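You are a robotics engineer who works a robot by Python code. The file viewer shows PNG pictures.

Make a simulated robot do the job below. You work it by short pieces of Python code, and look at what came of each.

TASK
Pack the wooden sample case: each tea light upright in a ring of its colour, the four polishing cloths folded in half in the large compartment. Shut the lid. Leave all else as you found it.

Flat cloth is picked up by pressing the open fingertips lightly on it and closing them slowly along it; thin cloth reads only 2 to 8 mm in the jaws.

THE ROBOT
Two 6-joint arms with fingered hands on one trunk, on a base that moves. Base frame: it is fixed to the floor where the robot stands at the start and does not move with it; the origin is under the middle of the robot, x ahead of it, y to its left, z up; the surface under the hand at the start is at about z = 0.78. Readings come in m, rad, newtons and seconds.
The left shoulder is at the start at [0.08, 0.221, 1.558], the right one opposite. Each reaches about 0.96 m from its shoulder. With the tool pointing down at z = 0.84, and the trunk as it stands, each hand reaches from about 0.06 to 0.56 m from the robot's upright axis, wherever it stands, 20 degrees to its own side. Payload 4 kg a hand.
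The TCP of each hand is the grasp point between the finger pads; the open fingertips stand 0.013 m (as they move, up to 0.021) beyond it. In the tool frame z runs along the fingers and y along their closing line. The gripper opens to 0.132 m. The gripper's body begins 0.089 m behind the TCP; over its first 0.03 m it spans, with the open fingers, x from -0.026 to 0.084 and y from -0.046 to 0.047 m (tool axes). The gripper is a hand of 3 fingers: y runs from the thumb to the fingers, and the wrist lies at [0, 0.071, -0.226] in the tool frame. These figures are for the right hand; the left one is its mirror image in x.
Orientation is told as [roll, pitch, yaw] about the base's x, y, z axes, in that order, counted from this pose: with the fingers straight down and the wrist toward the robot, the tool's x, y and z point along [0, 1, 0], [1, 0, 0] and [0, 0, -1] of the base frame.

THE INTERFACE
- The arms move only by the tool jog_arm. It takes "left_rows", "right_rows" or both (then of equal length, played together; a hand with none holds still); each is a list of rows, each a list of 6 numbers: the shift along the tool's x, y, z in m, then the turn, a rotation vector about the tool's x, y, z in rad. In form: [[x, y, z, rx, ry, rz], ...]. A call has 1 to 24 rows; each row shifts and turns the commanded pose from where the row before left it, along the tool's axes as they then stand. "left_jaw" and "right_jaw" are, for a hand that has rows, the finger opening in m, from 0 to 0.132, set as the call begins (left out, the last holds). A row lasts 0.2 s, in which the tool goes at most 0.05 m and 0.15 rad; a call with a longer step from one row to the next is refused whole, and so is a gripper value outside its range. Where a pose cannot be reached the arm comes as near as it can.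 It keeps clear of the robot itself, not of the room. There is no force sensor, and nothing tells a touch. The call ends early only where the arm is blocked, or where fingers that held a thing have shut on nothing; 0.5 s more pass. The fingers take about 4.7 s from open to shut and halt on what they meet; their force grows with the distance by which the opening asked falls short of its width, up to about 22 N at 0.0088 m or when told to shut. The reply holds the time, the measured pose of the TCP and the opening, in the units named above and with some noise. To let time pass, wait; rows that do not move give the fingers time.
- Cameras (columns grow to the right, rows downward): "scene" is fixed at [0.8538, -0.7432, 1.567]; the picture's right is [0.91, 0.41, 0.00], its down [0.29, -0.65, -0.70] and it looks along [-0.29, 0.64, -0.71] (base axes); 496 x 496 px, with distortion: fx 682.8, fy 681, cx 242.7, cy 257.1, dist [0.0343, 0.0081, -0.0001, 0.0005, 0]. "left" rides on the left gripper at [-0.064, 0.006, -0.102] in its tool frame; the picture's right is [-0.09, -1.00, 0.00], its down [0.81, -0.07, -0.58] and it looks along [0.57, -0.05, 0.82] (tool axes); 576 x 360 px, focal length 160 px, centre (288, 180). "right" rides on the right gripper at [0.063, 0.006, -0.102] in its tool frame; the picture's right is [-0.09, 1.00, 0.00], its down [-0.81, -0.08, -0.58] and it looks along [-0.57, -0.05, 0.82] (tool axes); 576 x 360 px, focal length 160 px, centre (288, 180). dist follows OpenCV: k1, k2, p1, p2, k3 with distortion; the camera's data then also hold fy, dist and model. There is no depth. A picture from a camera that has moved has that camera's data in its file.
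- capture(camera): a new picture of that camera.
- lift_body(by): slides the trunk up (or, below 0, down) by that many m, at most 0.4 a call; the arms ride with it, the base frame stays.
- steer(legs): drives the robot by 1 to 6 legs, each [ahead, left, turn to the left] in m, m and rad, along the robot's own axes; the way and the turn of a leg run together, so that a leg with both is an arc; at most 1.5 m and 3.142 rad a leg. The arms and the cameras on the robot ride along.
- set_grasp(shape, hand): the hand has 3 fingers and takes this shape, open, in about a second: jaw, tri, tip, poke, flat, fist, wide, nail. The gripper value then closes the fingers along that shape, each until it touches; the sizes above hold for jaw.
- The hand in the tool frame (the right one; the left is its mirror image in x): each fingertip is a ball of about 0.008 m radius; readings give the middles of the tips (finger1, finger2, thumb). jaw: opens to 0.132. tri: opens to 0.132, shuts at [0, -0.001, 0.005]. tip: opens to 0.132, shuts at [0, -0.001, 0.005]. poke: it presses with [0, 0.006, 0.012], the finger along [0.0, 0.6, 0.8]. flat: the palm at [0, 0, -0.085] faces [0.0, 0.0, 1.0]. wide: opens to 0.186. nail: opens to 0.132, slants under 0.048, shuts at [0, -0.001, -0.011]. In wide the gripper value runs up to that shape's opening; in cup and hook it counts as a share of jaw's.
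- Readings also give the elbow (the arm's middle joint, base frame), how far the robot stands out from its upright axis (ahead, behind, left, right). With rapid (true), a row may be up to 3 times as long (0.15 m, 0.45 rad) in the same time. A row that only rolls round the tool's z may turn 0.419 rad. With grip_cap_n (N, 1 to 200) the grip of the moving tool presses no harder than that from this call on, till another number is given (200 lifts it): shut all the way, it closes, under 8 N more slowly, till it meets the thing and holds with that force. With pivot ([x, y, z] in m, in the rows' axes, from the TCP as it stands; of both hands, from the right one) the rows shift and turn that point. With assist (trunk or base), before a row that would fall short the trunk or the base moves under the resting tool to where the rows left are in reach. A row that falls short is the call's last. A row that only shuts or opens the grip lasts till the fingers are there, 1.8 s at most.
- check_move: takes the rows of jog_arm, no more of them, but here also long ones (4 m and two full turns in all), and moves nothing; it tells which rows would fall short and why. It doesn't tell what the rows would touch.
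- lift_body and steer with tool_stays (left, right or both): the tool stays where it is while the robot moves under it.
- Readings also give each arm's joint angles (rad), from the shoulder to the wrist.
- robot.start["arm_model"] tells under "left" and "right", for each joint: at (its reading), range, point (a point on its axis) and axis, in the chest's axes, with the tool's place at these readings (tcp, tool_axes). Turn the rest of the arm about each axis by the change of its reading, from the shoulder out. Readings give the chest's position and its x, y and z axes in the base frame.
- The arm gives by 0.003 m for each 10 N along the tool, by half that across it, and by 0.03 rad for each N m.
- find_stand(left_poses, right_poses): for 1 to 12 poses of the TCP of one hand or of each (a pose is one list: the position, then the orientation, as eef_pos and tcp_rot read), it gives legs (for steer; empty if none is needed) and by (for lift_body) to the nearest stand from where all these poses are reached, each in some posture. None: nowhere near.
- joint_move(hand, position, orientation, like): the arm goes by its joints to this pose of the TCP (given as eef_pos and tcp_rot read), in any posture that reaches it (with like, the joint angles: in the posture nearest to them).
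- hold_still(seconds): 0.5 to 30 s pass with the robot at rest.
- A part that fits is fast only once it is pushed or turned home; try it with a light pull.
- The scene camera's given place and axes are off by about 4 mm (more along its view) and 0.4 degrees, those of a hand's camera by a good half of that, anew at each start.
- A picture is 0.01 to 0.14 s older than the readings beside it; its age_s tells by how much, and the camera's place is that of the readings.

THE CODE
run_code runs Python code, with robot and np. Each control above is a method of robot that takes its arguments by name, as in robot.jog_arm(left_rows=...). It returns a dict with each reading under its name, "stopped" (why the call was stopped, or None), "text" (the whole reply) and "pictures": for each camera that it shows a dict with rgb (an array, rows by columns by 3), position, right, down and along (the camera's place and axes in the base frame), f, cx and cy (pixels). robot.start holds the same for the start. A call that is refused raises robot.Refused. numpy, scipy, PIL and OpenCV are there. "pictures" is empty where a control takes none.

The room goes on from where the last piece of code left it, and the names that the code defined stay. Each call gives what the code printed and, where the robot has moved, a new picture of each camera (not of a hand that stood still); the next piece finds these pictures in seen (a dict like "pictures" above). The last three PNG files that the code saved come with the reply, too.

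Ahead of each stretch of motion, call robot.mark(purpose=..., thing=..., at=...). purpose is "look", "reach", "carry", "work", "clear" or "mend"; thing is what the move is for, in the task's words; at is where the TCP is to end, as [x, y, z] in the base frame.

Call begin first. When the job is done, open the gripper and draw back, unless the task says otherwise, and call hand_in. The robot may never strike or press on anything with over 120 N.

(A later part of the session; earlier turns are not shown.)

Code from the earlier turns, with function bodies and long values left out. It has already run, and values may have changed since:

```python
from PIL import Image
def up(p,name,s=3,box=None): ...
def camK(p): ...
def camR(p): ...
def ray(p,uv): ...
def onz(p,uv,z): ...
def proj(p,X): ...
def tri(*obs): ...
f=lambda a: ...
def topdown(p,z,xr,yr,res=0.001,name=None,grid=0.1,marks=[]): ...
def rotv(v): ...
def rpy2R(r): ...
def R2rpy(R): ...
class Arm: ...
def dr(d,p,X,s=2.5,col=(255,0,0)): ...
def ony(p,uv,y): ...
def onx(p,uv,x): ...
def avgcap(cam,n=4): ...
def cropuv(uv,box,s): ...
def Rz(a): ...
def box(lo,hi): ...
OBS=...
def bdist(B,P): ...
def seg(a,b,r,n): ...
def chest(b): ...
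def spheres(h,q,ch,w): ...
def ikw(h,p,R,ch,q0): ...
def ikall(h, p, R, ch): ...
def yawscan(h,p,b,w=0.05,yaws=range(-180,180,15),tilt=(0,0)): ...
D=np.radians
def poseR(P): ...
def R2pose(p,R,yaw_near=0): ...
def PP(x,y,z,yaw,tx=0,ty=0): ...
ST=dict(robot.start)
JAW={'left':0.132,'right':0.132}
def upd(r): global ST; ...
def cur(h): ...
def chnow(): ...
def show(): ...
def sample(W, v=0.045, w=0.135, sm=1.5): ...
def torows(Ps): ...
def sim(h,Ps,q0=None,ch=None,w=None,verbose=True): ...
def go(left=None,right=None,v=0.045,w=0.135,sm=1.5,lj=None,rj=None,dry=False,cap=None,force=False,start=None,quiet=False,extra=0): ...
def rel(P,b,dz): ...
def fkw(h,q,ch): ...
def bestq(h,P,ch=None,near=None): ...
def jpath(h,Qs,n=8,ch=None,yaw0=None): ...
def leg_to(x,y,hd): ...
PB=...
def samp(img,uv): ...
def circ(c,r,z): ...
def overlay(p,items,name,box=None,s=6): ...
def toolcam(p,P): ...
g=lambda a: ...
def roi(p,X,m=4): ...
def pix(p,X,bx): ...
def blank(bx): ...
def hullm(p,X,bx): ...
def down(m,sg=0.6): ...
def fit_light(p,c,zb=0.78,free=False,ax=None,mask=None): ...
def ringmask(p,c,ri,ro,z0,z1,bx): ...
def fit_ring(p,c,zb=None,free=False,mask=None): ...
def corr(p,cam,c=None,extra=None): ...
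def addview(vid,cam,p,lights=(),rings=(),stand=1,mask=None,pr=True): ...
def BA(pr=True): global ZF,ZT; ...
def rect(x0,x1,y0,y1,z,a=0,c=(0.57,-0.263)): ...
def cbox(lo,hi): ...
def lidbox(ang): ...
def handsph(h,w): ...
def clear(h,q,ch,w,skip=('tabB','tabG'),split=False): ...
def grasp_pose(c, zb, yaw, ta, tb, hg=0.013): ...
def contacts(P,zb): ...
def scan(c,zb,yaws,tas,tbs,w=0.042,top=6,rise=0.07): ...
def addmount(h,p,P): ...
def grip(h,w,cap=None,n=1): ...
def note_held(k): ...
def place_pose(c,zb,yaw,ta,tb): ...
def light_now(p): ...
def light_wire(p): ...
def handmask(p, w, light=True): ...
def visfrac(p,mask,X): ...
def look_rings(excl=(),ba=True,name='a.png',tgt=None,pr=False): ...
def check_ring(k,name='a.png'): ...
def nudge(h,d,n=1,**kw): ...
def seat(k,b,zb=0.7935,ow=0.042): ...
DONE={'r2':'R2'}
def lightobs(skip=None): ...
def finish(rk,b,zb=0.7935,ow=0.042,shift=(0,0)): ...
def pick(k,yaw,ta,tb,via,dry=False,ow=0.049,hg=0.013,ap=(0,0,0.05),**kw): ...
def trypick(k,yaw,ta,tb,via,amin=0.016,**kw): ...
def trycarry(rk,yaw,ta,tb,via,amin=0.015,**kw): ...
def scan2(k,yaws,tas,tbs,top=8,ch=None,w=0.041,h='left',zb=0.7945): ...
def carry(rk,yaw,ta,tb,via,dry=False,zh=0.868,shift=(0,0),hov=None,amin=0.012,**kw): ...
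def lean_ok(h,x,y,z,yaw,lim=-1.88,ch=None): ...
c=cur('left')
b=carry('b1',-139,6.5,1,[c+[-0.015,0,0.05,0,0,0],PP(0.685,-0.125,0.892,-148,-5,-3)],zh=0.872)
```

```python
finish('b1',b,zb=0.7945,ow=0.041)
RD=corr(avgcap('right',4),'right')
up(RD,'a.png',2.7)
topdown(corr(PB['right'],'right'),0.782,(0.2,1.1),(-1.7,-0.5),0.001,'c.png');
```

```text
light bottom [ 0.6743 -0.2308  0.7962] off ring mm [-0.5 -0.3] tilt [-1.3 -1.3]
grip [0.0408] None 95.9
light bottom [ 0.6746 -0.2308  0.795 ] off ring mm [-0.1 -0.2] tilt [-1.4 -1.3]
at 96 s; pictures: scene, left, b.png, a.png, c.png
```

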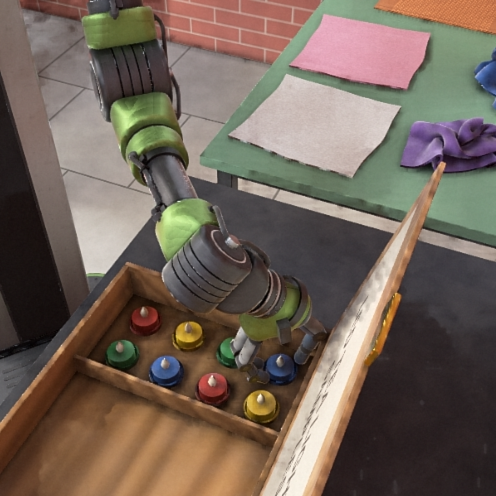

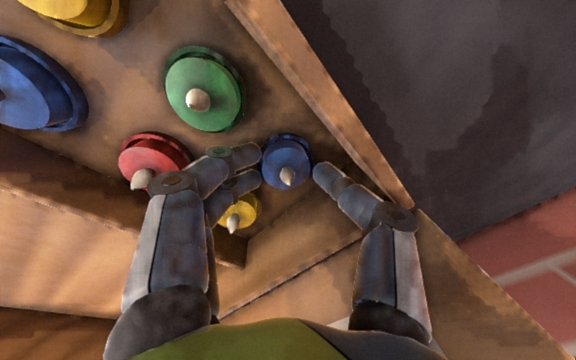

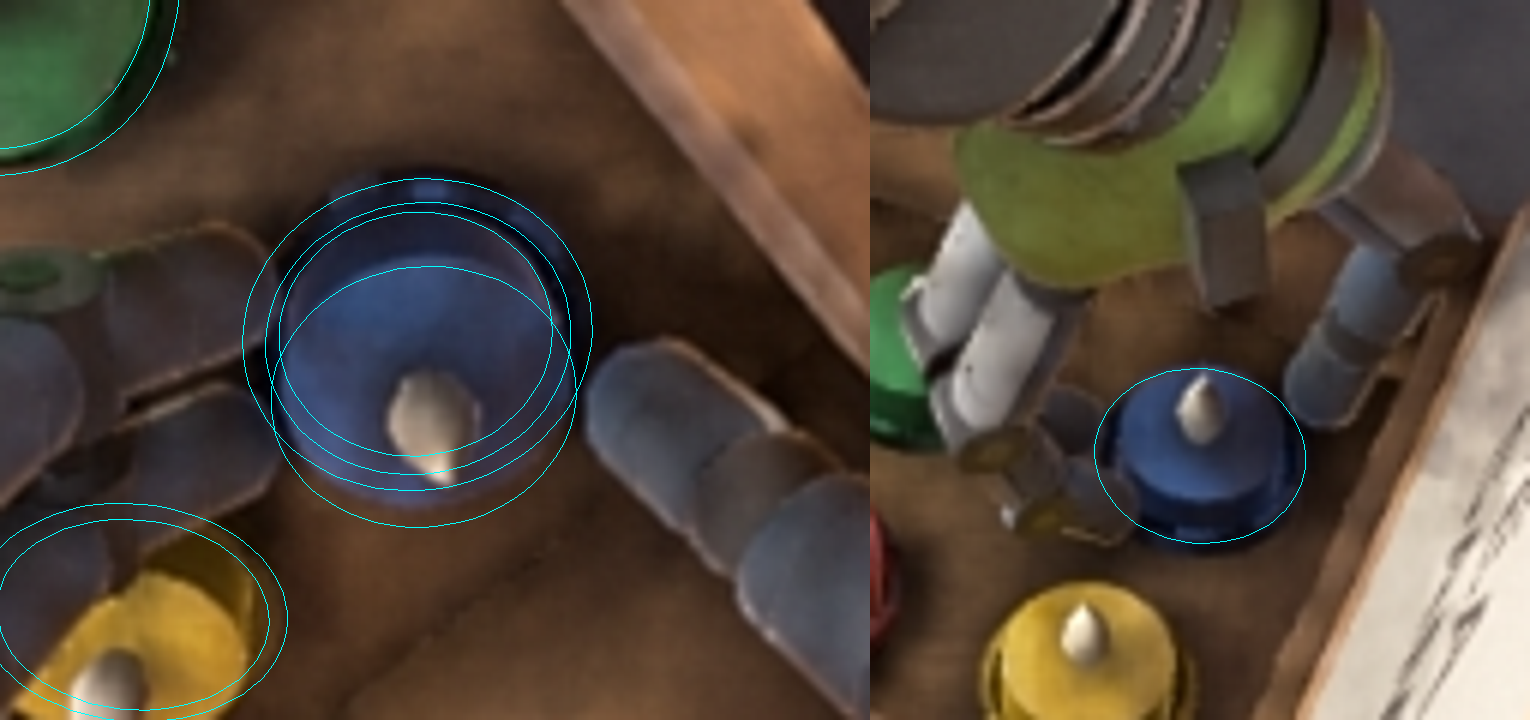

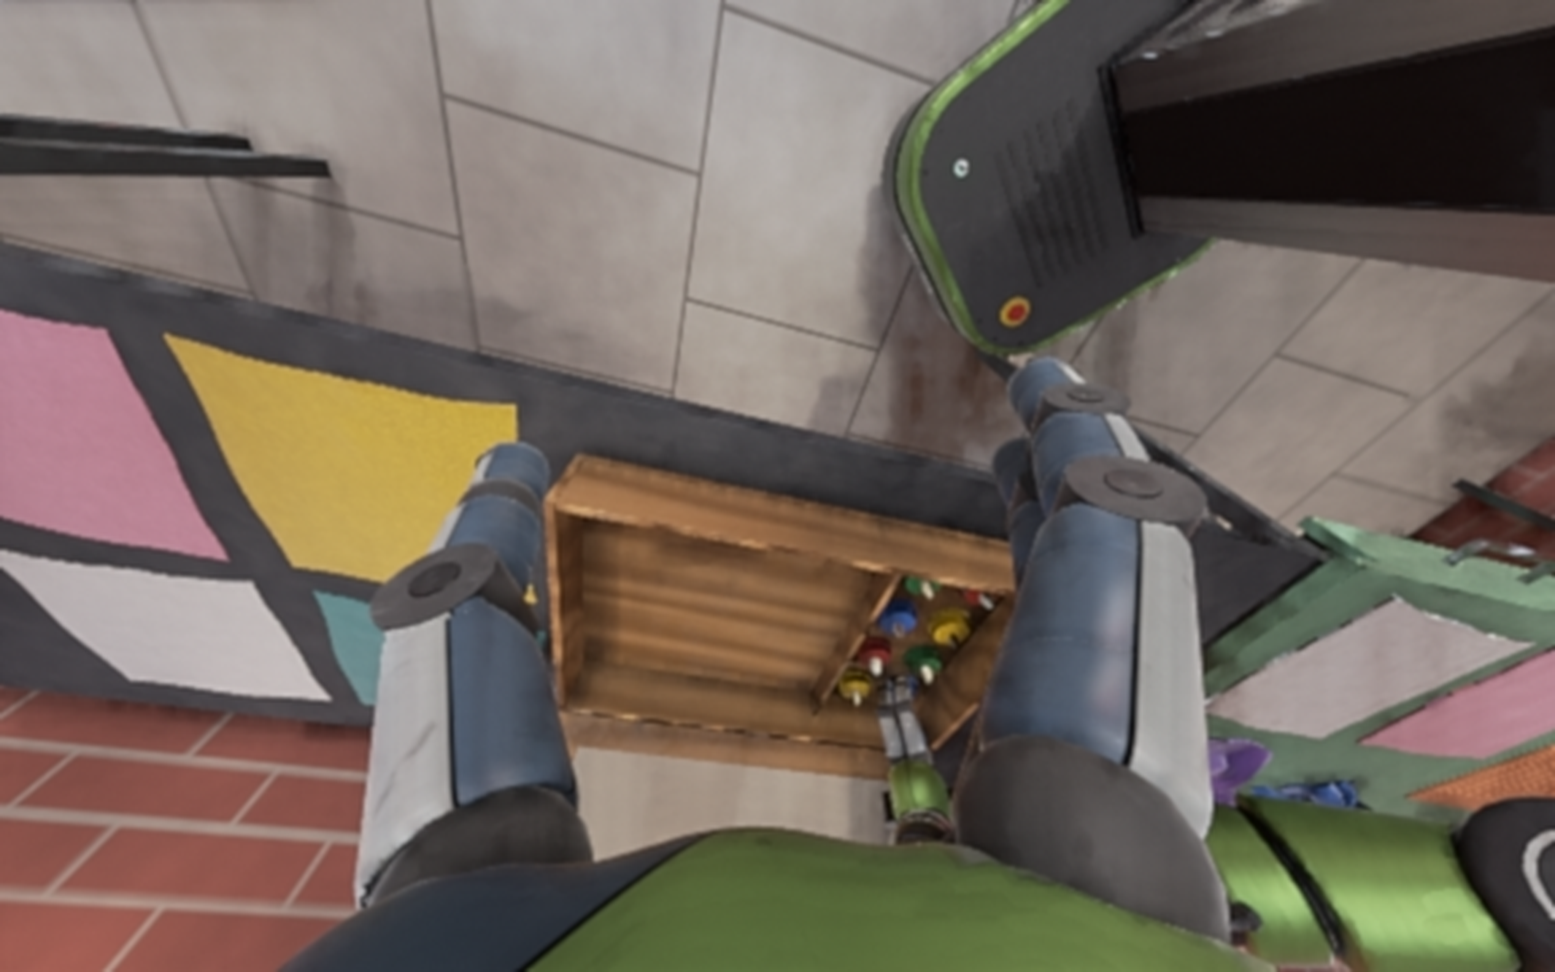

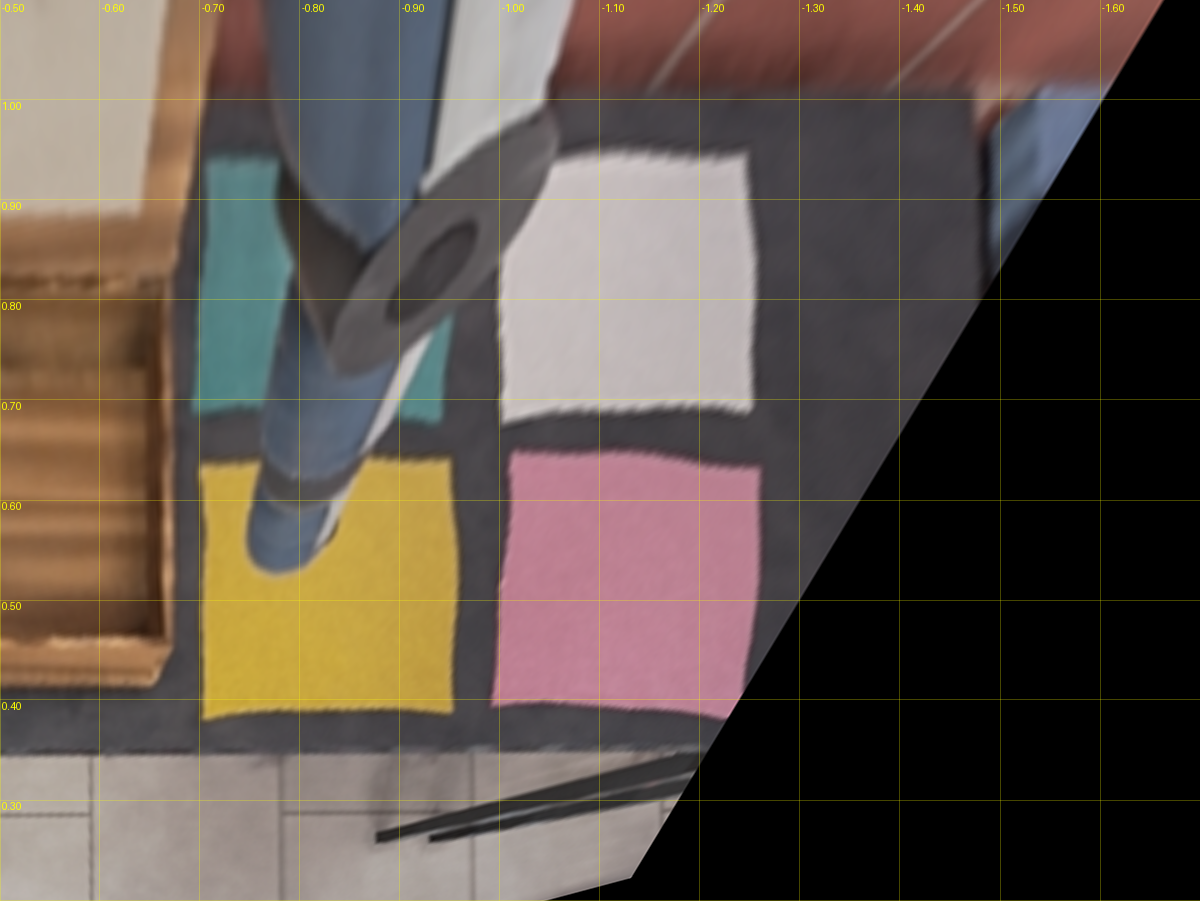

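```python
print('legs',onz(RD,g((328,168)),0),onz(RD,g((249,143)),0))
for n in [n for n in OBS if n.startswith('tl_')]: del OBS[n]
OBS['lights']=box((0.44,-0.32,0.79),(0.70,-0.21,0.826))
def pair(x,y,z,tx=0,s=0.09,a=0):
    d=np.array([-np.sin(D(a)),np.cos(D(a))])*s;t=tx*np.array([np.cos(D(a)),np.sin(D(a))])
    return PP(x+d[0],y+d[1],z,-180+a,*t),PP(x-d[0],y-d[1],z,180+a,*t)
def chk(Pl,Pr,b,w=0.01):
    o=[]
    for h,P in(('left',Pl),('right',Pr)):
        q,mg=bestq(h,P,chest(b))
        if q is None:o.append(None);continue
        a,fg=clear(h,q,chest(b),w,split=True);o.append((round(float(mg),2),q[[3,4,5,6]].round(1).tolist(),a[:2],fg[:2]))
    return o
for bx,cz in((0.08,1.41),(0.13,1.41)):
    print(bx,cz)
    for n,(x,y,z,tx),by in[('yel',(0.513,-0.829,0.793,0),-0.80),('yel up',(0.513,-0.829,1.0,0),-0.80),('teal',(0.815,-0.825,0.793,0),-0.80),('teal up',(0.79,-0.85,0.93,0),-0.80),
      ('front0',(0.43,-0.493,1.0,0),-0.52),('front1',(0.43,-0.493,0.92,10),-0.52),('front2',(0.567,-0.493,0.812,35),-0.52),('back0',(0.70,-0.493,0.92,-20),-0.52),('back2',(0.575,-0.493,0.812,-35),-0.52)]:
        print(' ',n,*chk(*pair(x,y,z,tx),(bx,by,0,cz)))
```

```text
legs [ 0.3963 -1.4379  0.    ] [ 0.3918 -1.5787  0.    ]
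0.08 1.41
  yel (0.46, [1.8, -0.4, -1.0, -2.5], (0.038, 'cR'), (0.063, 'cR')) (0.28, [1.8, -0.3, -1.0, -2.7], (0.0939, 'tabB'), (0.2434, 'cR'))
  yel up (0.24, [2.3, -0.3, -1.6, -2.8], (0.2028, 'cR'), (0.154, 'cR')) (0.12, [2.3, -0.2, -1.6, -2.9], (0.245, 'tabB'), (0.2843, 'cR'))
  teal None (0.17, [0.5, -0.2, -0.6, -2.8], (0.094, 'tabB'), (0.1377, 'wall'))
  teal up (0.2, [1.2, -0.2, -1.1, -2.8], (0.0215, 'lid'), (0.0841, 'lid')) (0.01, [1.3, -0.1, -1.1, -3.0], (0.1712, 'wall'), (0.1627, 'wall'))
  front0 (0.04, [2.5, -0.3, -1.6, -2.8], (0.23, 'cF'), (0.136, 'cF')) (0.11, [2.5, -0.4, -1.7, -2.7], (0.2299, 'cF'), (0.1359, 'cF'))
  front1 (0.22, [2.3, -0.2, -1.5, -2.8], (0.1504, 'cF'), (0.0572, 'cF')) (0.34, [2.2, -0.3, -1.6, -2.6], (0.1501, 'cF'), (0.0566, 'cF'))
  front2 (0.07, [1.3, -0.0, -1.5, -2.9], (0.0542, 'cB'), (0.0407, 'div')) (0.18, [1.2, -0.0, -1.5, -2.8], (0.0375, 'cR'), (0.0401, 'cR'))
  back0 (0.18, [1.8, -0.3, -0.9, -2.8], (0.0647, 'lid'), (0.0239, 'lid')) (0.33, [1.7, -0.4, -0.9, -2.7], (0.0661, 'lid'), (0.0253, 'lid'))
  back2 (0.81, [1.8, -1.2, -0.4, -1.8], (0.0516, 'cF'), (0.0378, 'div')) (0.87, [1.7, -1.3, -0.6, -1.7], (0.0306, 'cR'), (0.0376, 'cR'))
0.13 1.41
  yel (0.56, [1.9, -0.4, -1.1, -2.4], (0.038, 'cR'), (0.0629, 'cR')) (0.36, [1.9, -0.3, -1.0, -2.6], (0.0939, 'tabB'), (0.2435, 'cR'))
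  yel up (0.19, [2.4, -0.4, -1.7, -2.7], (0.1972, 'cF'), (0.154, 'cR')) (0.11, [2.5, -0.3, -1.6, -2.8], (0.2434, 'tabB'), (0.2844, 'cR'))
  teal (0.27, [0.9, -0.3, -0.8, -2.7], (0.028, 'lid'), (0.0643, 'lid')) (0.14, [1.0, -0.2, -0.8, -2.9], (0.0939, 'tabB'), (0.1377, 'wall'))
  teal up (0.21, [1.4, -0.2, -1.2, -2.8], (0.0215, 'lid'), (0.0841, 'lid')) (0.02, [1.5, -0.1, -1.2, -3.0], (0.1712, 'wall'), (0.1627, 'wall'))
  front0 (-0.06, [2.6, -0.4, -1.6, -2.7], (0.2299, 'cF'), (0.1359, 'cF')) (0.02, [2.5, -0.5, -1.7, -2.5], (0.2299, 'cF'), (0.1359, 'cF'))
  front1 (0.18, [2.4, -0.2, -1.5, -2.7], (0.1504, 'cF'), (0.0572, 'cF')) (0.24, [2.3, -0.3, -1.6, -2.5], (0.1501, 'cF'), (0.0566, 'cF'))
  front2 (0.1, [1.5, -0.0, -1.6, -2.9], (0.0542, 'cB'), (0.0407, 'div')) (0.21, [1.4, -0.0, -1.6, -2.8], (0.0375, 'cR'), (0.04, 'cR'))
  back0 (0.21, [1.9, -0.3, -0.9, -2.8], (0.0647, 'lid'), (0.0239, 'lid')) (0.36, [1.9, -0.5, -0.9, -2.6], (0.0661, 'lid'), (0.0253, 'lid'))
  back2 (0.72, [1.8, -1.3, -0.5, -1.7], (0.0512, 'cF'), (0.0377, 'div')) (0.79, [1.8, -1.3, -0.7, -1.7], (0.0306, 'cR'), (0.0375, 'cR'))
at 96 s; pictures: none, as the robot has not moved
```

```python
TOE=4
def pair(x,y,z,tx=0,s=0.09,a=0):
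    d=np.array([-np.sin(D(a)),np.cos(D(a))])*s;t=tx*np.array([np.cos(D(a)),np.sin(D(a))])
    return PP(x+d[0],y+d[1],z,-180+TOE+a,*t),PP(x-d[0],y-d[1],z,180-TOE+a,*t)
def rebase(P,b_to,b_from):
    # pose that the hand must have now (base b_from) to be at P when the base is at b_to
    a=b_from[2]-b_to[2];p=Rz(a)@np.array([P[0]-b_to[0],P[1]-b_to[1],0]);t=Rz(a)@np.array([P[4],P[5],0])
    return np.array([p[0]+b_from[0],p[1]+b_from[1],P[2],P[3]+a,t[0],t[1]])
B2=(0.11,-0.82,0);bn=ST['robot x, y, heading']
Pl,Pr=pair(0.513,-0.829,0.96);Pl2,Pr2=rebase(Pl,B2,bn),rebase(Pr,B2,bn)
cl,cr=cur('left'),cur('right')
Lw=[cl+[0,0,0.06,0,0,0],Pl2];Rw=[cr+(Pr2-cr)*0.2,Pr2]
Ps=go(Lw,Rw,dry=True,lj=0.041,rj=0.05)
ck=robot.check_move(left_rows=torows(Ps['left']),right_rows=torows(Ps['right']))['text'];print(ck)
if 'every row' in ck:
    robot.mark(purpose="reach",thing="yellow polishing cloth",at=[0.513,-0.739,0.793])
    go(Lw,Rw,rj=0.05,quiet=True);show()
    SD=corr(avgcap('scene',3),'scene');up(SD,'a.png',6,(90,285,310,440))
    if not ST['stopped']: upd(robot.steer(legs=[leg_to(*B2)]));show()
```

```text
sim left: rows 13 err 0.0001 margin (0.279, 3, 13) dq 0.12 arm (0.034, 'lid', 48, 0) fingers (-0.0248, 'lights', 1, 0) qend [-0.52 -0.14  0.    2.29 -0.37 -1.54 -2.65]
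 sim right: rows 13 err 0.0002 margin (0.207, 3, 2) dq 0.05 arm (0.2102, 'cF', 48, 13) fingers (0.1263, 'cF', 32, 13) qend [-0.46 -0.16  0.    2.31 -0.33 -1.52 -2.7 ]
every row is in reach
left fingertips at the last pose, as now bent (base frame): [[0.403, -0.22, 0.954], [0.389, -0.24, 0.954], [0.443, -0.263, 0.955]]
right fingertips at the last pose, as now bent (base frame): [[0.241, -0.344, 0.955], [0.258, -0.327, 0.955], [0.358, -0.438, 0.956]]
Traceback (most recent call last):
  File "code56", line 18, in <module>
    go(Lw,Rw,rj=0.05,quiet=True);show()
    ~~^^^^^^^^^^^^^^^^^^^^^^^^^^
  File "code7", line 68, in go
    if not ok and not force: raise RuntimeError('plan not clear')
                             ^^^^^^^^^^^^^^^^^^^^^^^^^^^^^^^^^^^^
RuntimeError: plan not clear
at 96 s; pictures: scene
```

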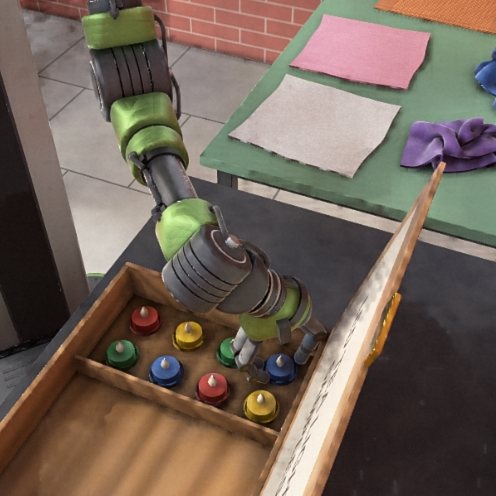

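```python
del OBS['lights'];lightobs('B1')
robot.mark(purpose="reach",thing="yellow polishing cloth",at=[0.513,-0.739,0.793])
go(Lw,Rw,rj=0.05);show()
for n in [n for n in OBS if n.startswith('tl_')]: del OBS[n]
OBS['lights']=box((0.44,-0.32,0.79),(0.70,-0.21,0.826))
if not ST['stopped']: upd(robot.steer(legs=[leg_to(*B2)]));show()
SD=corr(avgcap('scene',3),'scene');up(SD,'a.png',6,(90,285,310,440))
```

```text
sim left: rows 13 err 0.0001 margin (0.279, 3, 13) dq 0.12 arm (0.034, 'lid', 48, 0) fingers (0.0034, 'cB', 41, 0) qend [-0.52 -0.14  0.    2.29 -0.37 -1.54 -2.65]
 sim right: rows 13 err 0.0002 margin (0.207, 3, 2) dq 0.05 arm (0.2102, 'cF', 48, 13) fingers (0.1263, 'cF', 32, 13) qend [-0.46 -0.16  0.    2.31 -0.33 -1.52 -2.7 ]
  off left [ 0.5  1.5 -0.3 -1.4 -1.7 -2.4]
  off right [-0.5 -0.1  0.2 -2.8 -0.1  2.8]
t 99.4 stopped None base [0.056, -0.0533, -0.69] chest [0.057, -0.053, 1.4103]
  left [ 0.4189 -0.2459  0.9597] [-215.6   -0.1   -0.1] w 0.0416 q [-0.52 -0.15  0.    2.29 -0.37 -1.53 -2.65]
  right [ 0.3033 -0.3863  0.9602] [136.3  -0.    0.2] w 0.0502 q [-0.47 -0.17  0.    2.31 -0.34 -1.51 -2.7 ]
t 103.8 stopped None base [0.1177, -0.8193, 0.013] chest [0.1193, -0.8165, 1.4103]
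  left [ 0.5203 -0.7293  0.9592] [-175.1    0.    -0.1] w 0.0416 q [-0.52 -0.15  0.    2.29 -0.37 -1.53 -2.65]
  right [ 0.523  -0.9112  0.9604] [176.7  -0.2   0.1] w 0.0502 q [-0.47 -0.17  0.    2.31 -0.34 -1.51 -2.7 ]
at 104 s; pictures: scene, right, left, a.png
```

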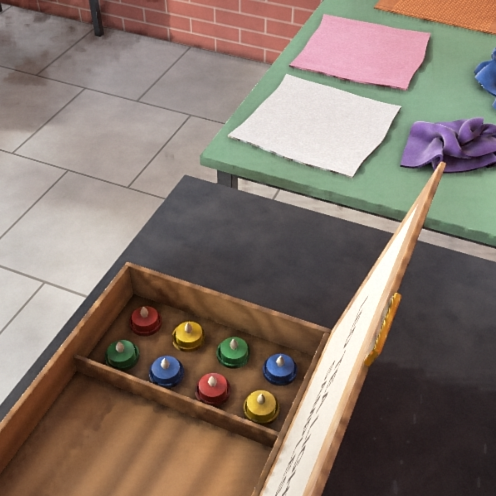

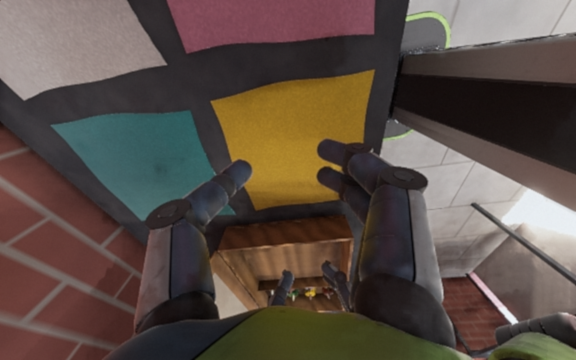

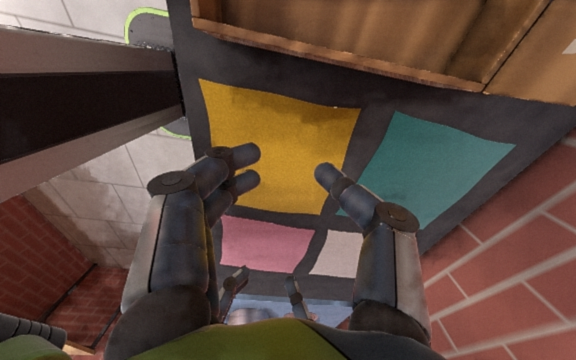

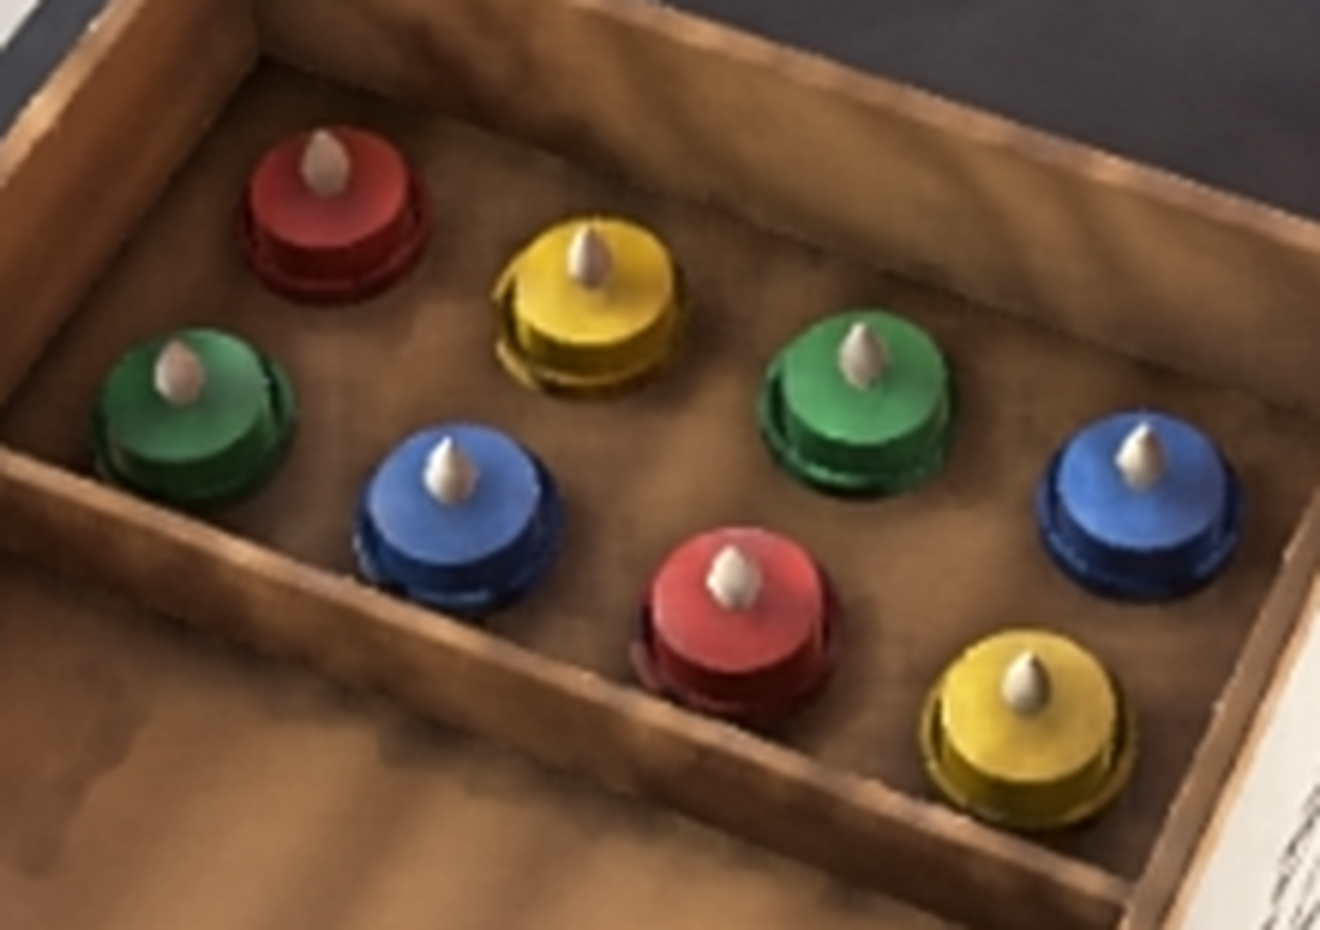

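```python
def both(n=3): return corr(avgcap('left',n),'left'),corr(avgcap('right',n),'right')
def duo(Lp,Rp,z,xr,yr,res,name,grid=0.05,marks=[]):
    topdown(Lp,z,xr,yr,res,'/tmp/_l.png',grid,marks);topdown(Rp,z,xr,yr,res,'/tmp/_r.png',grid,marks)
    a,b=Image.open('/tmp/_l.png'),Image.open('/tmp/_r.png');K=Image.new('RGB',(a.width*2+6,a.height));K.paste(a,(0,0));K.paste(b,(a.width+6,0));K.save(name)
LE,RE=both()
duo(LE,RE,0.782,(0.33,1.0),(-1.05,-0.60),0.0006,'a.png')
up(LE,'b.png',4,(170,0,550,260));up(RE,'c.png',4,(20,0,400,260))
```

```text
at 104 s; pictures: a.png, b.png, c.png
```

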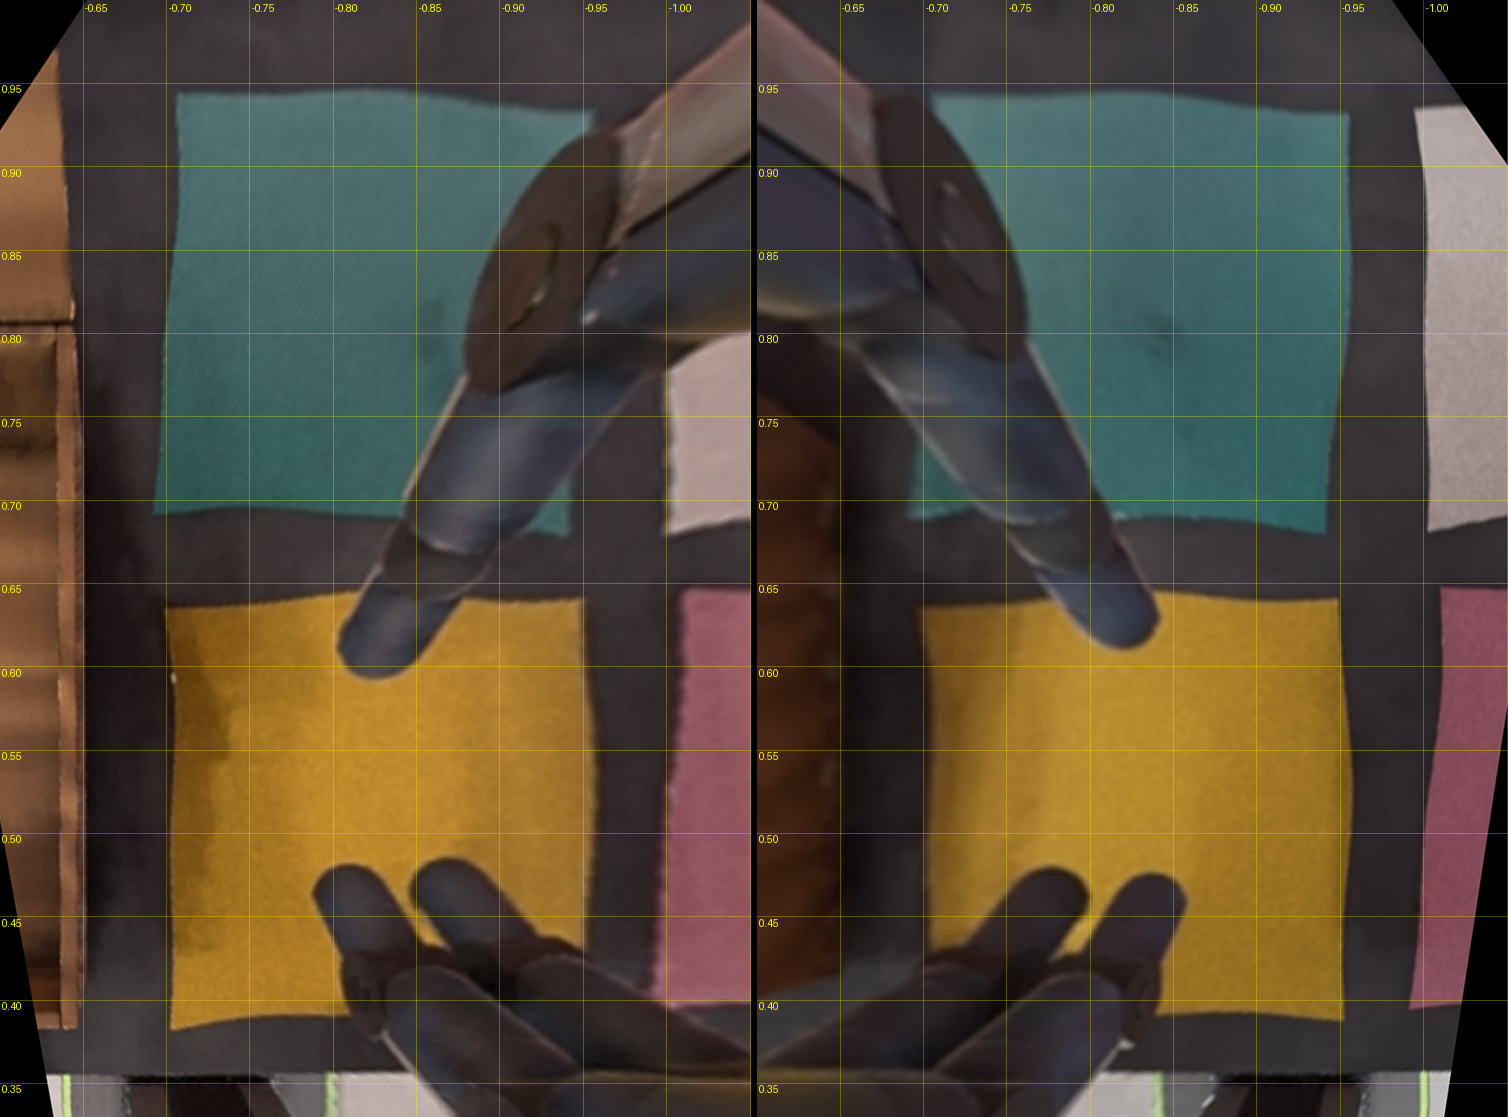

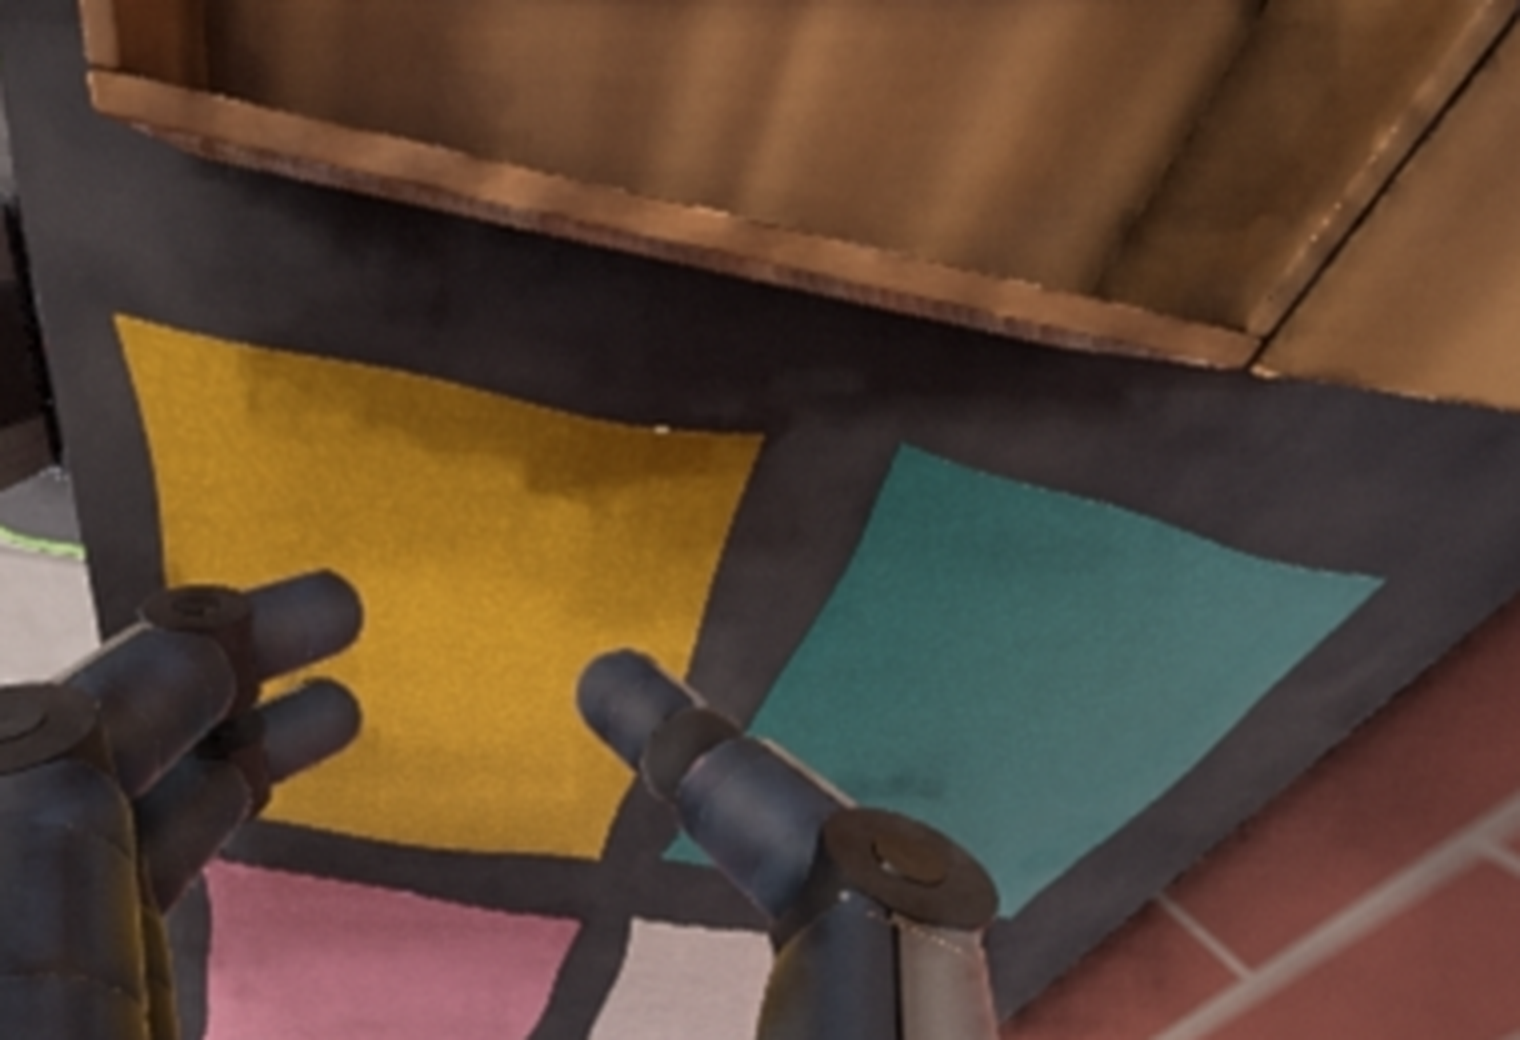

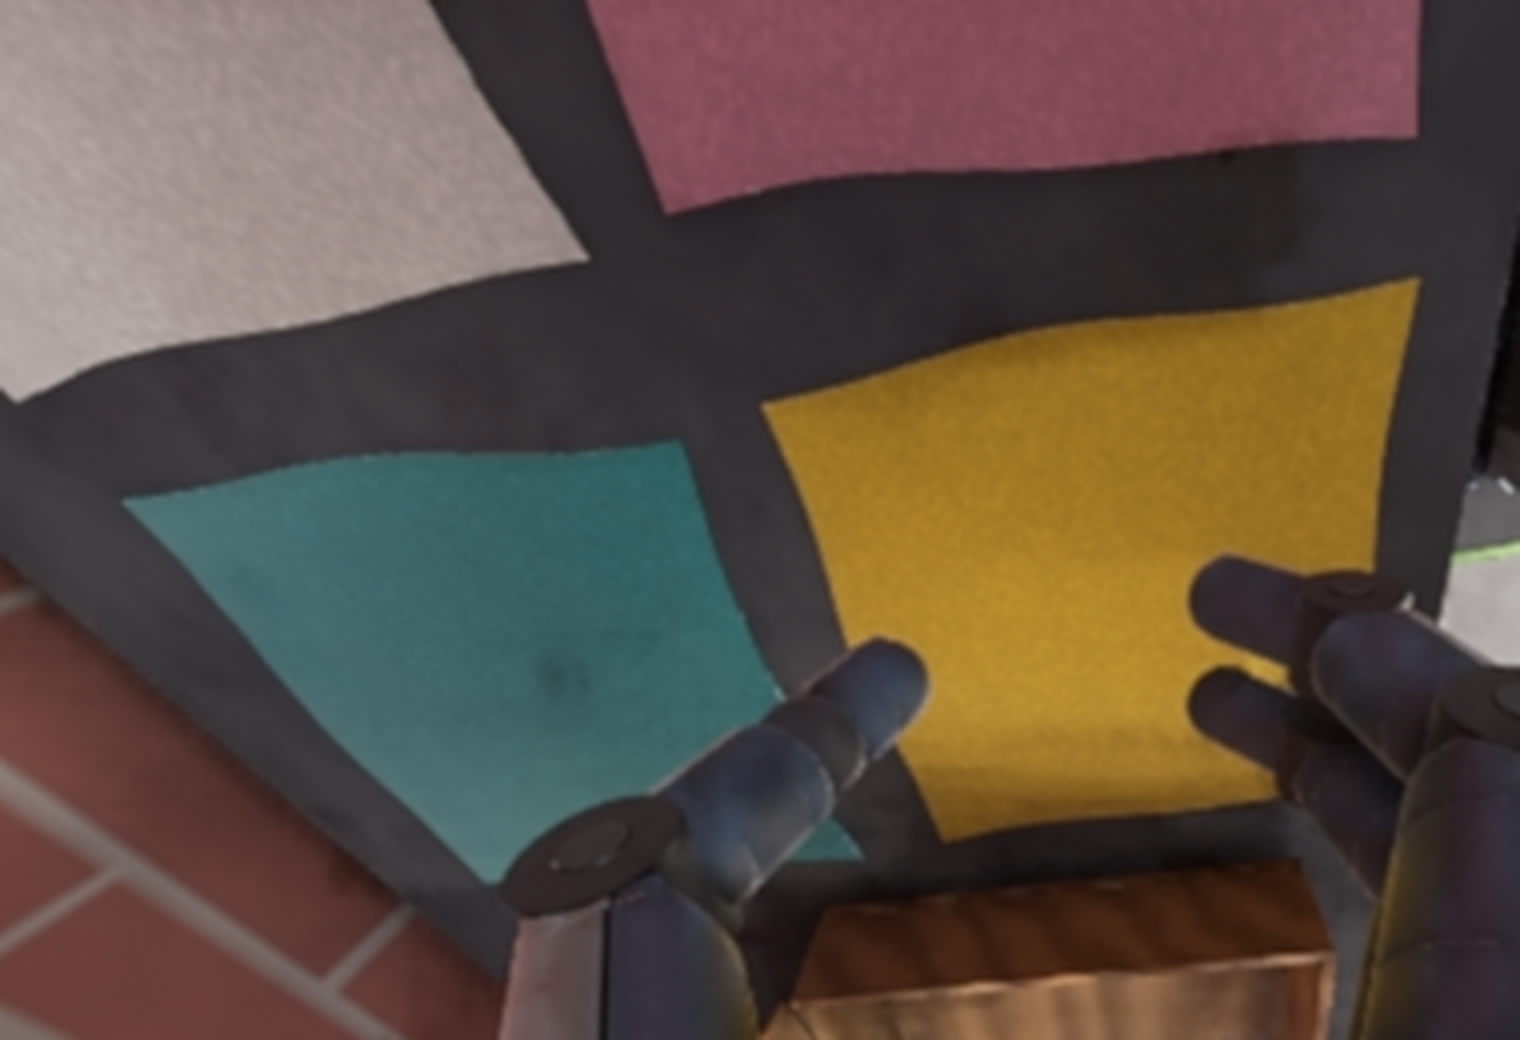

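```python
for n,uv in(('front outer',(92,108)),('front inner',(117,75)),('back outer',(1250,370)),('back inner',(1248,332))): print(n,onz(LE,cropuv(uv,(170,0),4),0.851))
print('yellow corner',tri((LE,cropuv((599,860),(170,0),4)),(RE,cropuv((762,403),(20,0),4))),tri((LE,cropuv((765,434),(170,0),4)),(RE,cropuv((945,843),(20,0),4))))
def go2(L,**kw): return go([p[0] for p in L],[p[1] for p in L],**kw)
YC=dict(x=0.5143,y=-0.831,a=0.7)
robot.mark(purpose="reach",thing="yellow polishing cloth",at=[0.513,-0.741,0.793])
go2([pair(YC['x'],YC['y'],0.815,1,a=YC['a']),pair(YC['x'],YC['y'],0.7935,1,a=YC['a'])],v=[0.045,0.012],lj=0.045,rj=0.045);show()
print(ST['left_fingertips'],ST['right_fingertips'])
def closeups(name,box=(170,70,410,250),s=3.2):
    L,R=both(2);a=overlay(L,[],None,box,s);b=overlay(R,[],None,box,s);K=Image.new('RGB',(a.width*2,a.height));K.paste(a,(0,0));K.paste(b,(a.width,0));K.save(name);return L,R
closeups('a.png');
```

```text
front outer [ 0.4146 -0.6511  0.851 ]
front inner [ 0.4213 -0.6441  0.851 ]
back outer [ 0.7343 -0.6493  0.851 ]
back inner [ 0.7256 -0.6413  0.851 ]
yellow corner (array([ 0.6405, -0.9489,  0.7825]), [0.0004, 0.0004]) (array([ 0.6341, -0.6979,  0.7835]), [0.0005, 0.0005])
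 sim left: rows 7 err 0.0002 margin (0.308, 3, 1) dq 0.11 arm (0.0398, 'cR', 53, 7) fingers (0.0677, 'cR', 16, 3) qend [-0.55 -0.23  0.    1.87 -0.43 -1.1  -2.43]
 sim right: rows 7 err 0.0002 margin (0.285, 3, 1) dq 0.12 arm (0.0942, 'tabB', 48, 7) fingers (0.2424, 'cR', 29, 6) qend [-0.44 -0.28  0.    1.91 -0.36 -1.04 -2.55]
  off left [ 0.7 -0.7  1.5  3.6 -8.3 -1.4]
  off right [ 0.9 -0.6  1.4  0.  -6.5 -0.8]
t 105.7 stopped None base [0.1178, -0.8195, 0.011] chest [0.1189, -0.8176, 1.4105]
  left [ 0.5139 -0.7417  0.795 ] [-175.1    0.5   -0.1] w 0.0452 q [-0.56 -0.24  0.    1.87 -0.44 -1.09 -2.41]
  right [ 0.5163 -0.9216  0.7949] [176.7   0.6  -0. ] w 0.0442 q [-0.44 -0.29  0.    1.91 -0.37 -1.04 -2.54]
[[-0.012, 0.0303, 0.0054], [0.0126, 0.0304, 0.0044], [0.0, -0.03, 0.0038]] [[0.0115, 0.0306, 0.0056], [-0.0125, 0.0313, 0.0055], [-0.0003, -0.0313, 0.0032]]
at 106 s; pictures: scene, right, left, a.png
```

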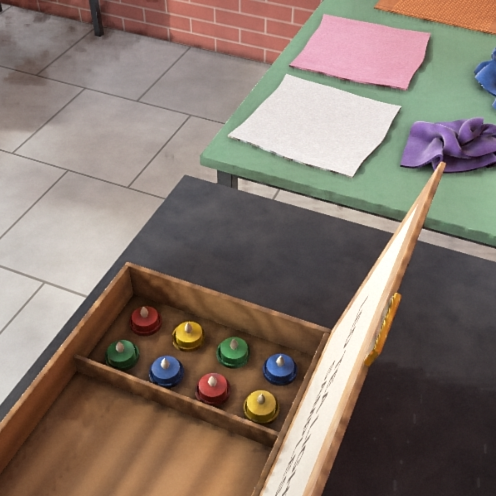

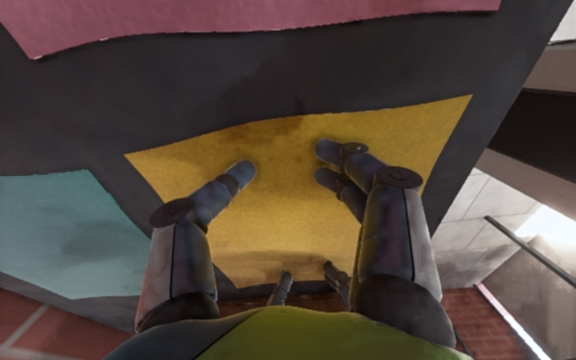

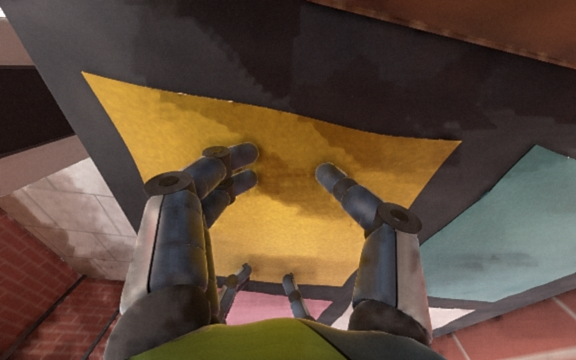

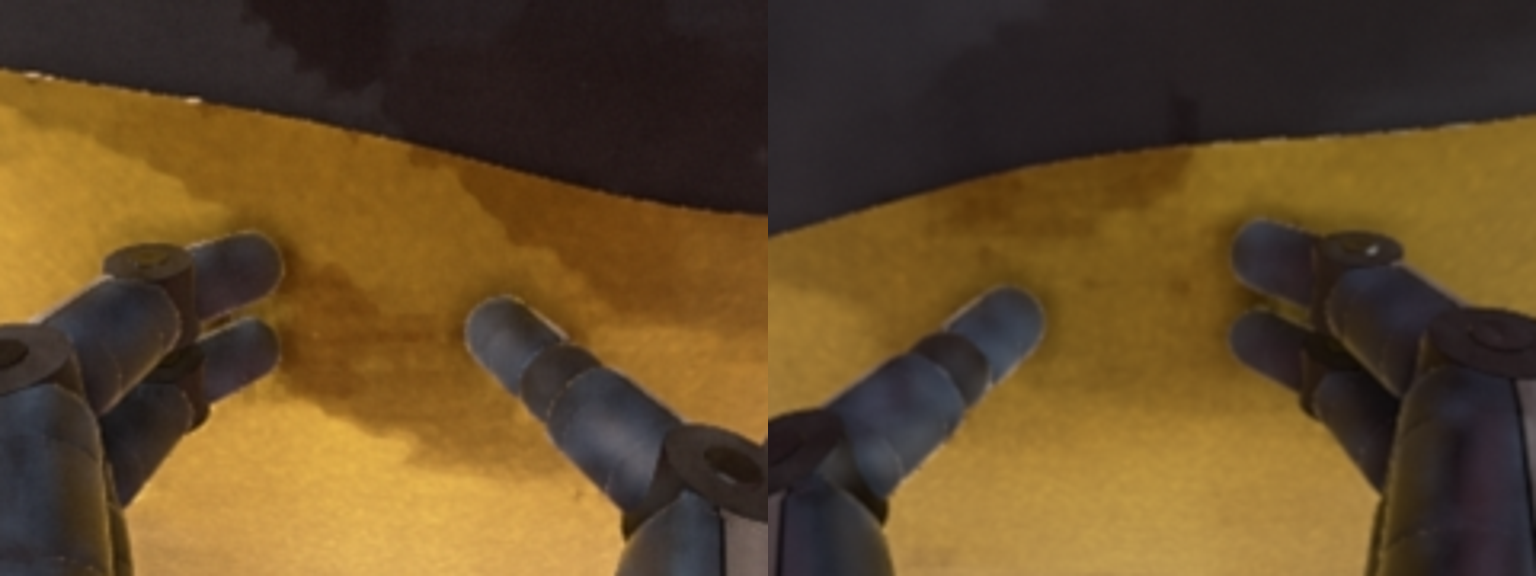

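```python
def pinch(push=0.0007,cap=20):
    rows=[[0,0,push,0,0,0]]+[[0.]*6]*9
    r=upd(robot.jog_arm(left_rows=rows,right_rows=rows,left_jaw=0.0,right_jaw=0.0,grip_cap_n=cap));JAW.update(left=0.004,right=0.004);show()
robot.mark(purpose="work",thing="yellow polishing cloth",at=[0.514,-0.741,0.794])
pinch();print(ST['left_fingertips'],ST['right_fingertips'])
L,R=closeups('a.png');duo(L,R,0.783,(0.35,0.68),(-1.0,-0.66),0.0005,'b.png')
```

```text
t 109.9 stopped None base [0.1178, -0.8195, 0.011] chest [0.1191, -0.8175, 1.4103]
  left [ 0.5137 -0.7422  0.7948] [-175.2    0.6    0. ] w 0.0047 q [-0.56 -0.24  0.    1.87 -0.44 -1.09 -2.42]
  right [ 0.5154 -0.9214  0.7933] [176.8   0.9  -0.1] w 0.0081 q [-0.44 -0.29  0.    1.91 -0.36 -1.04 -2.54]
[[-0.0119, 0.0008, 0.002], [0.0116, -0.0008, 0.0031], [0.0001, -0.011, 0.0002]] [[0.0117, -0.0006, 0.0004], [-0.0123, -0.0031, 0.0027], [0.0002, -0.0137, 0.0012]]
at 110 s; pictures: scene, right, left, _l.png, _r.png, b.png
```

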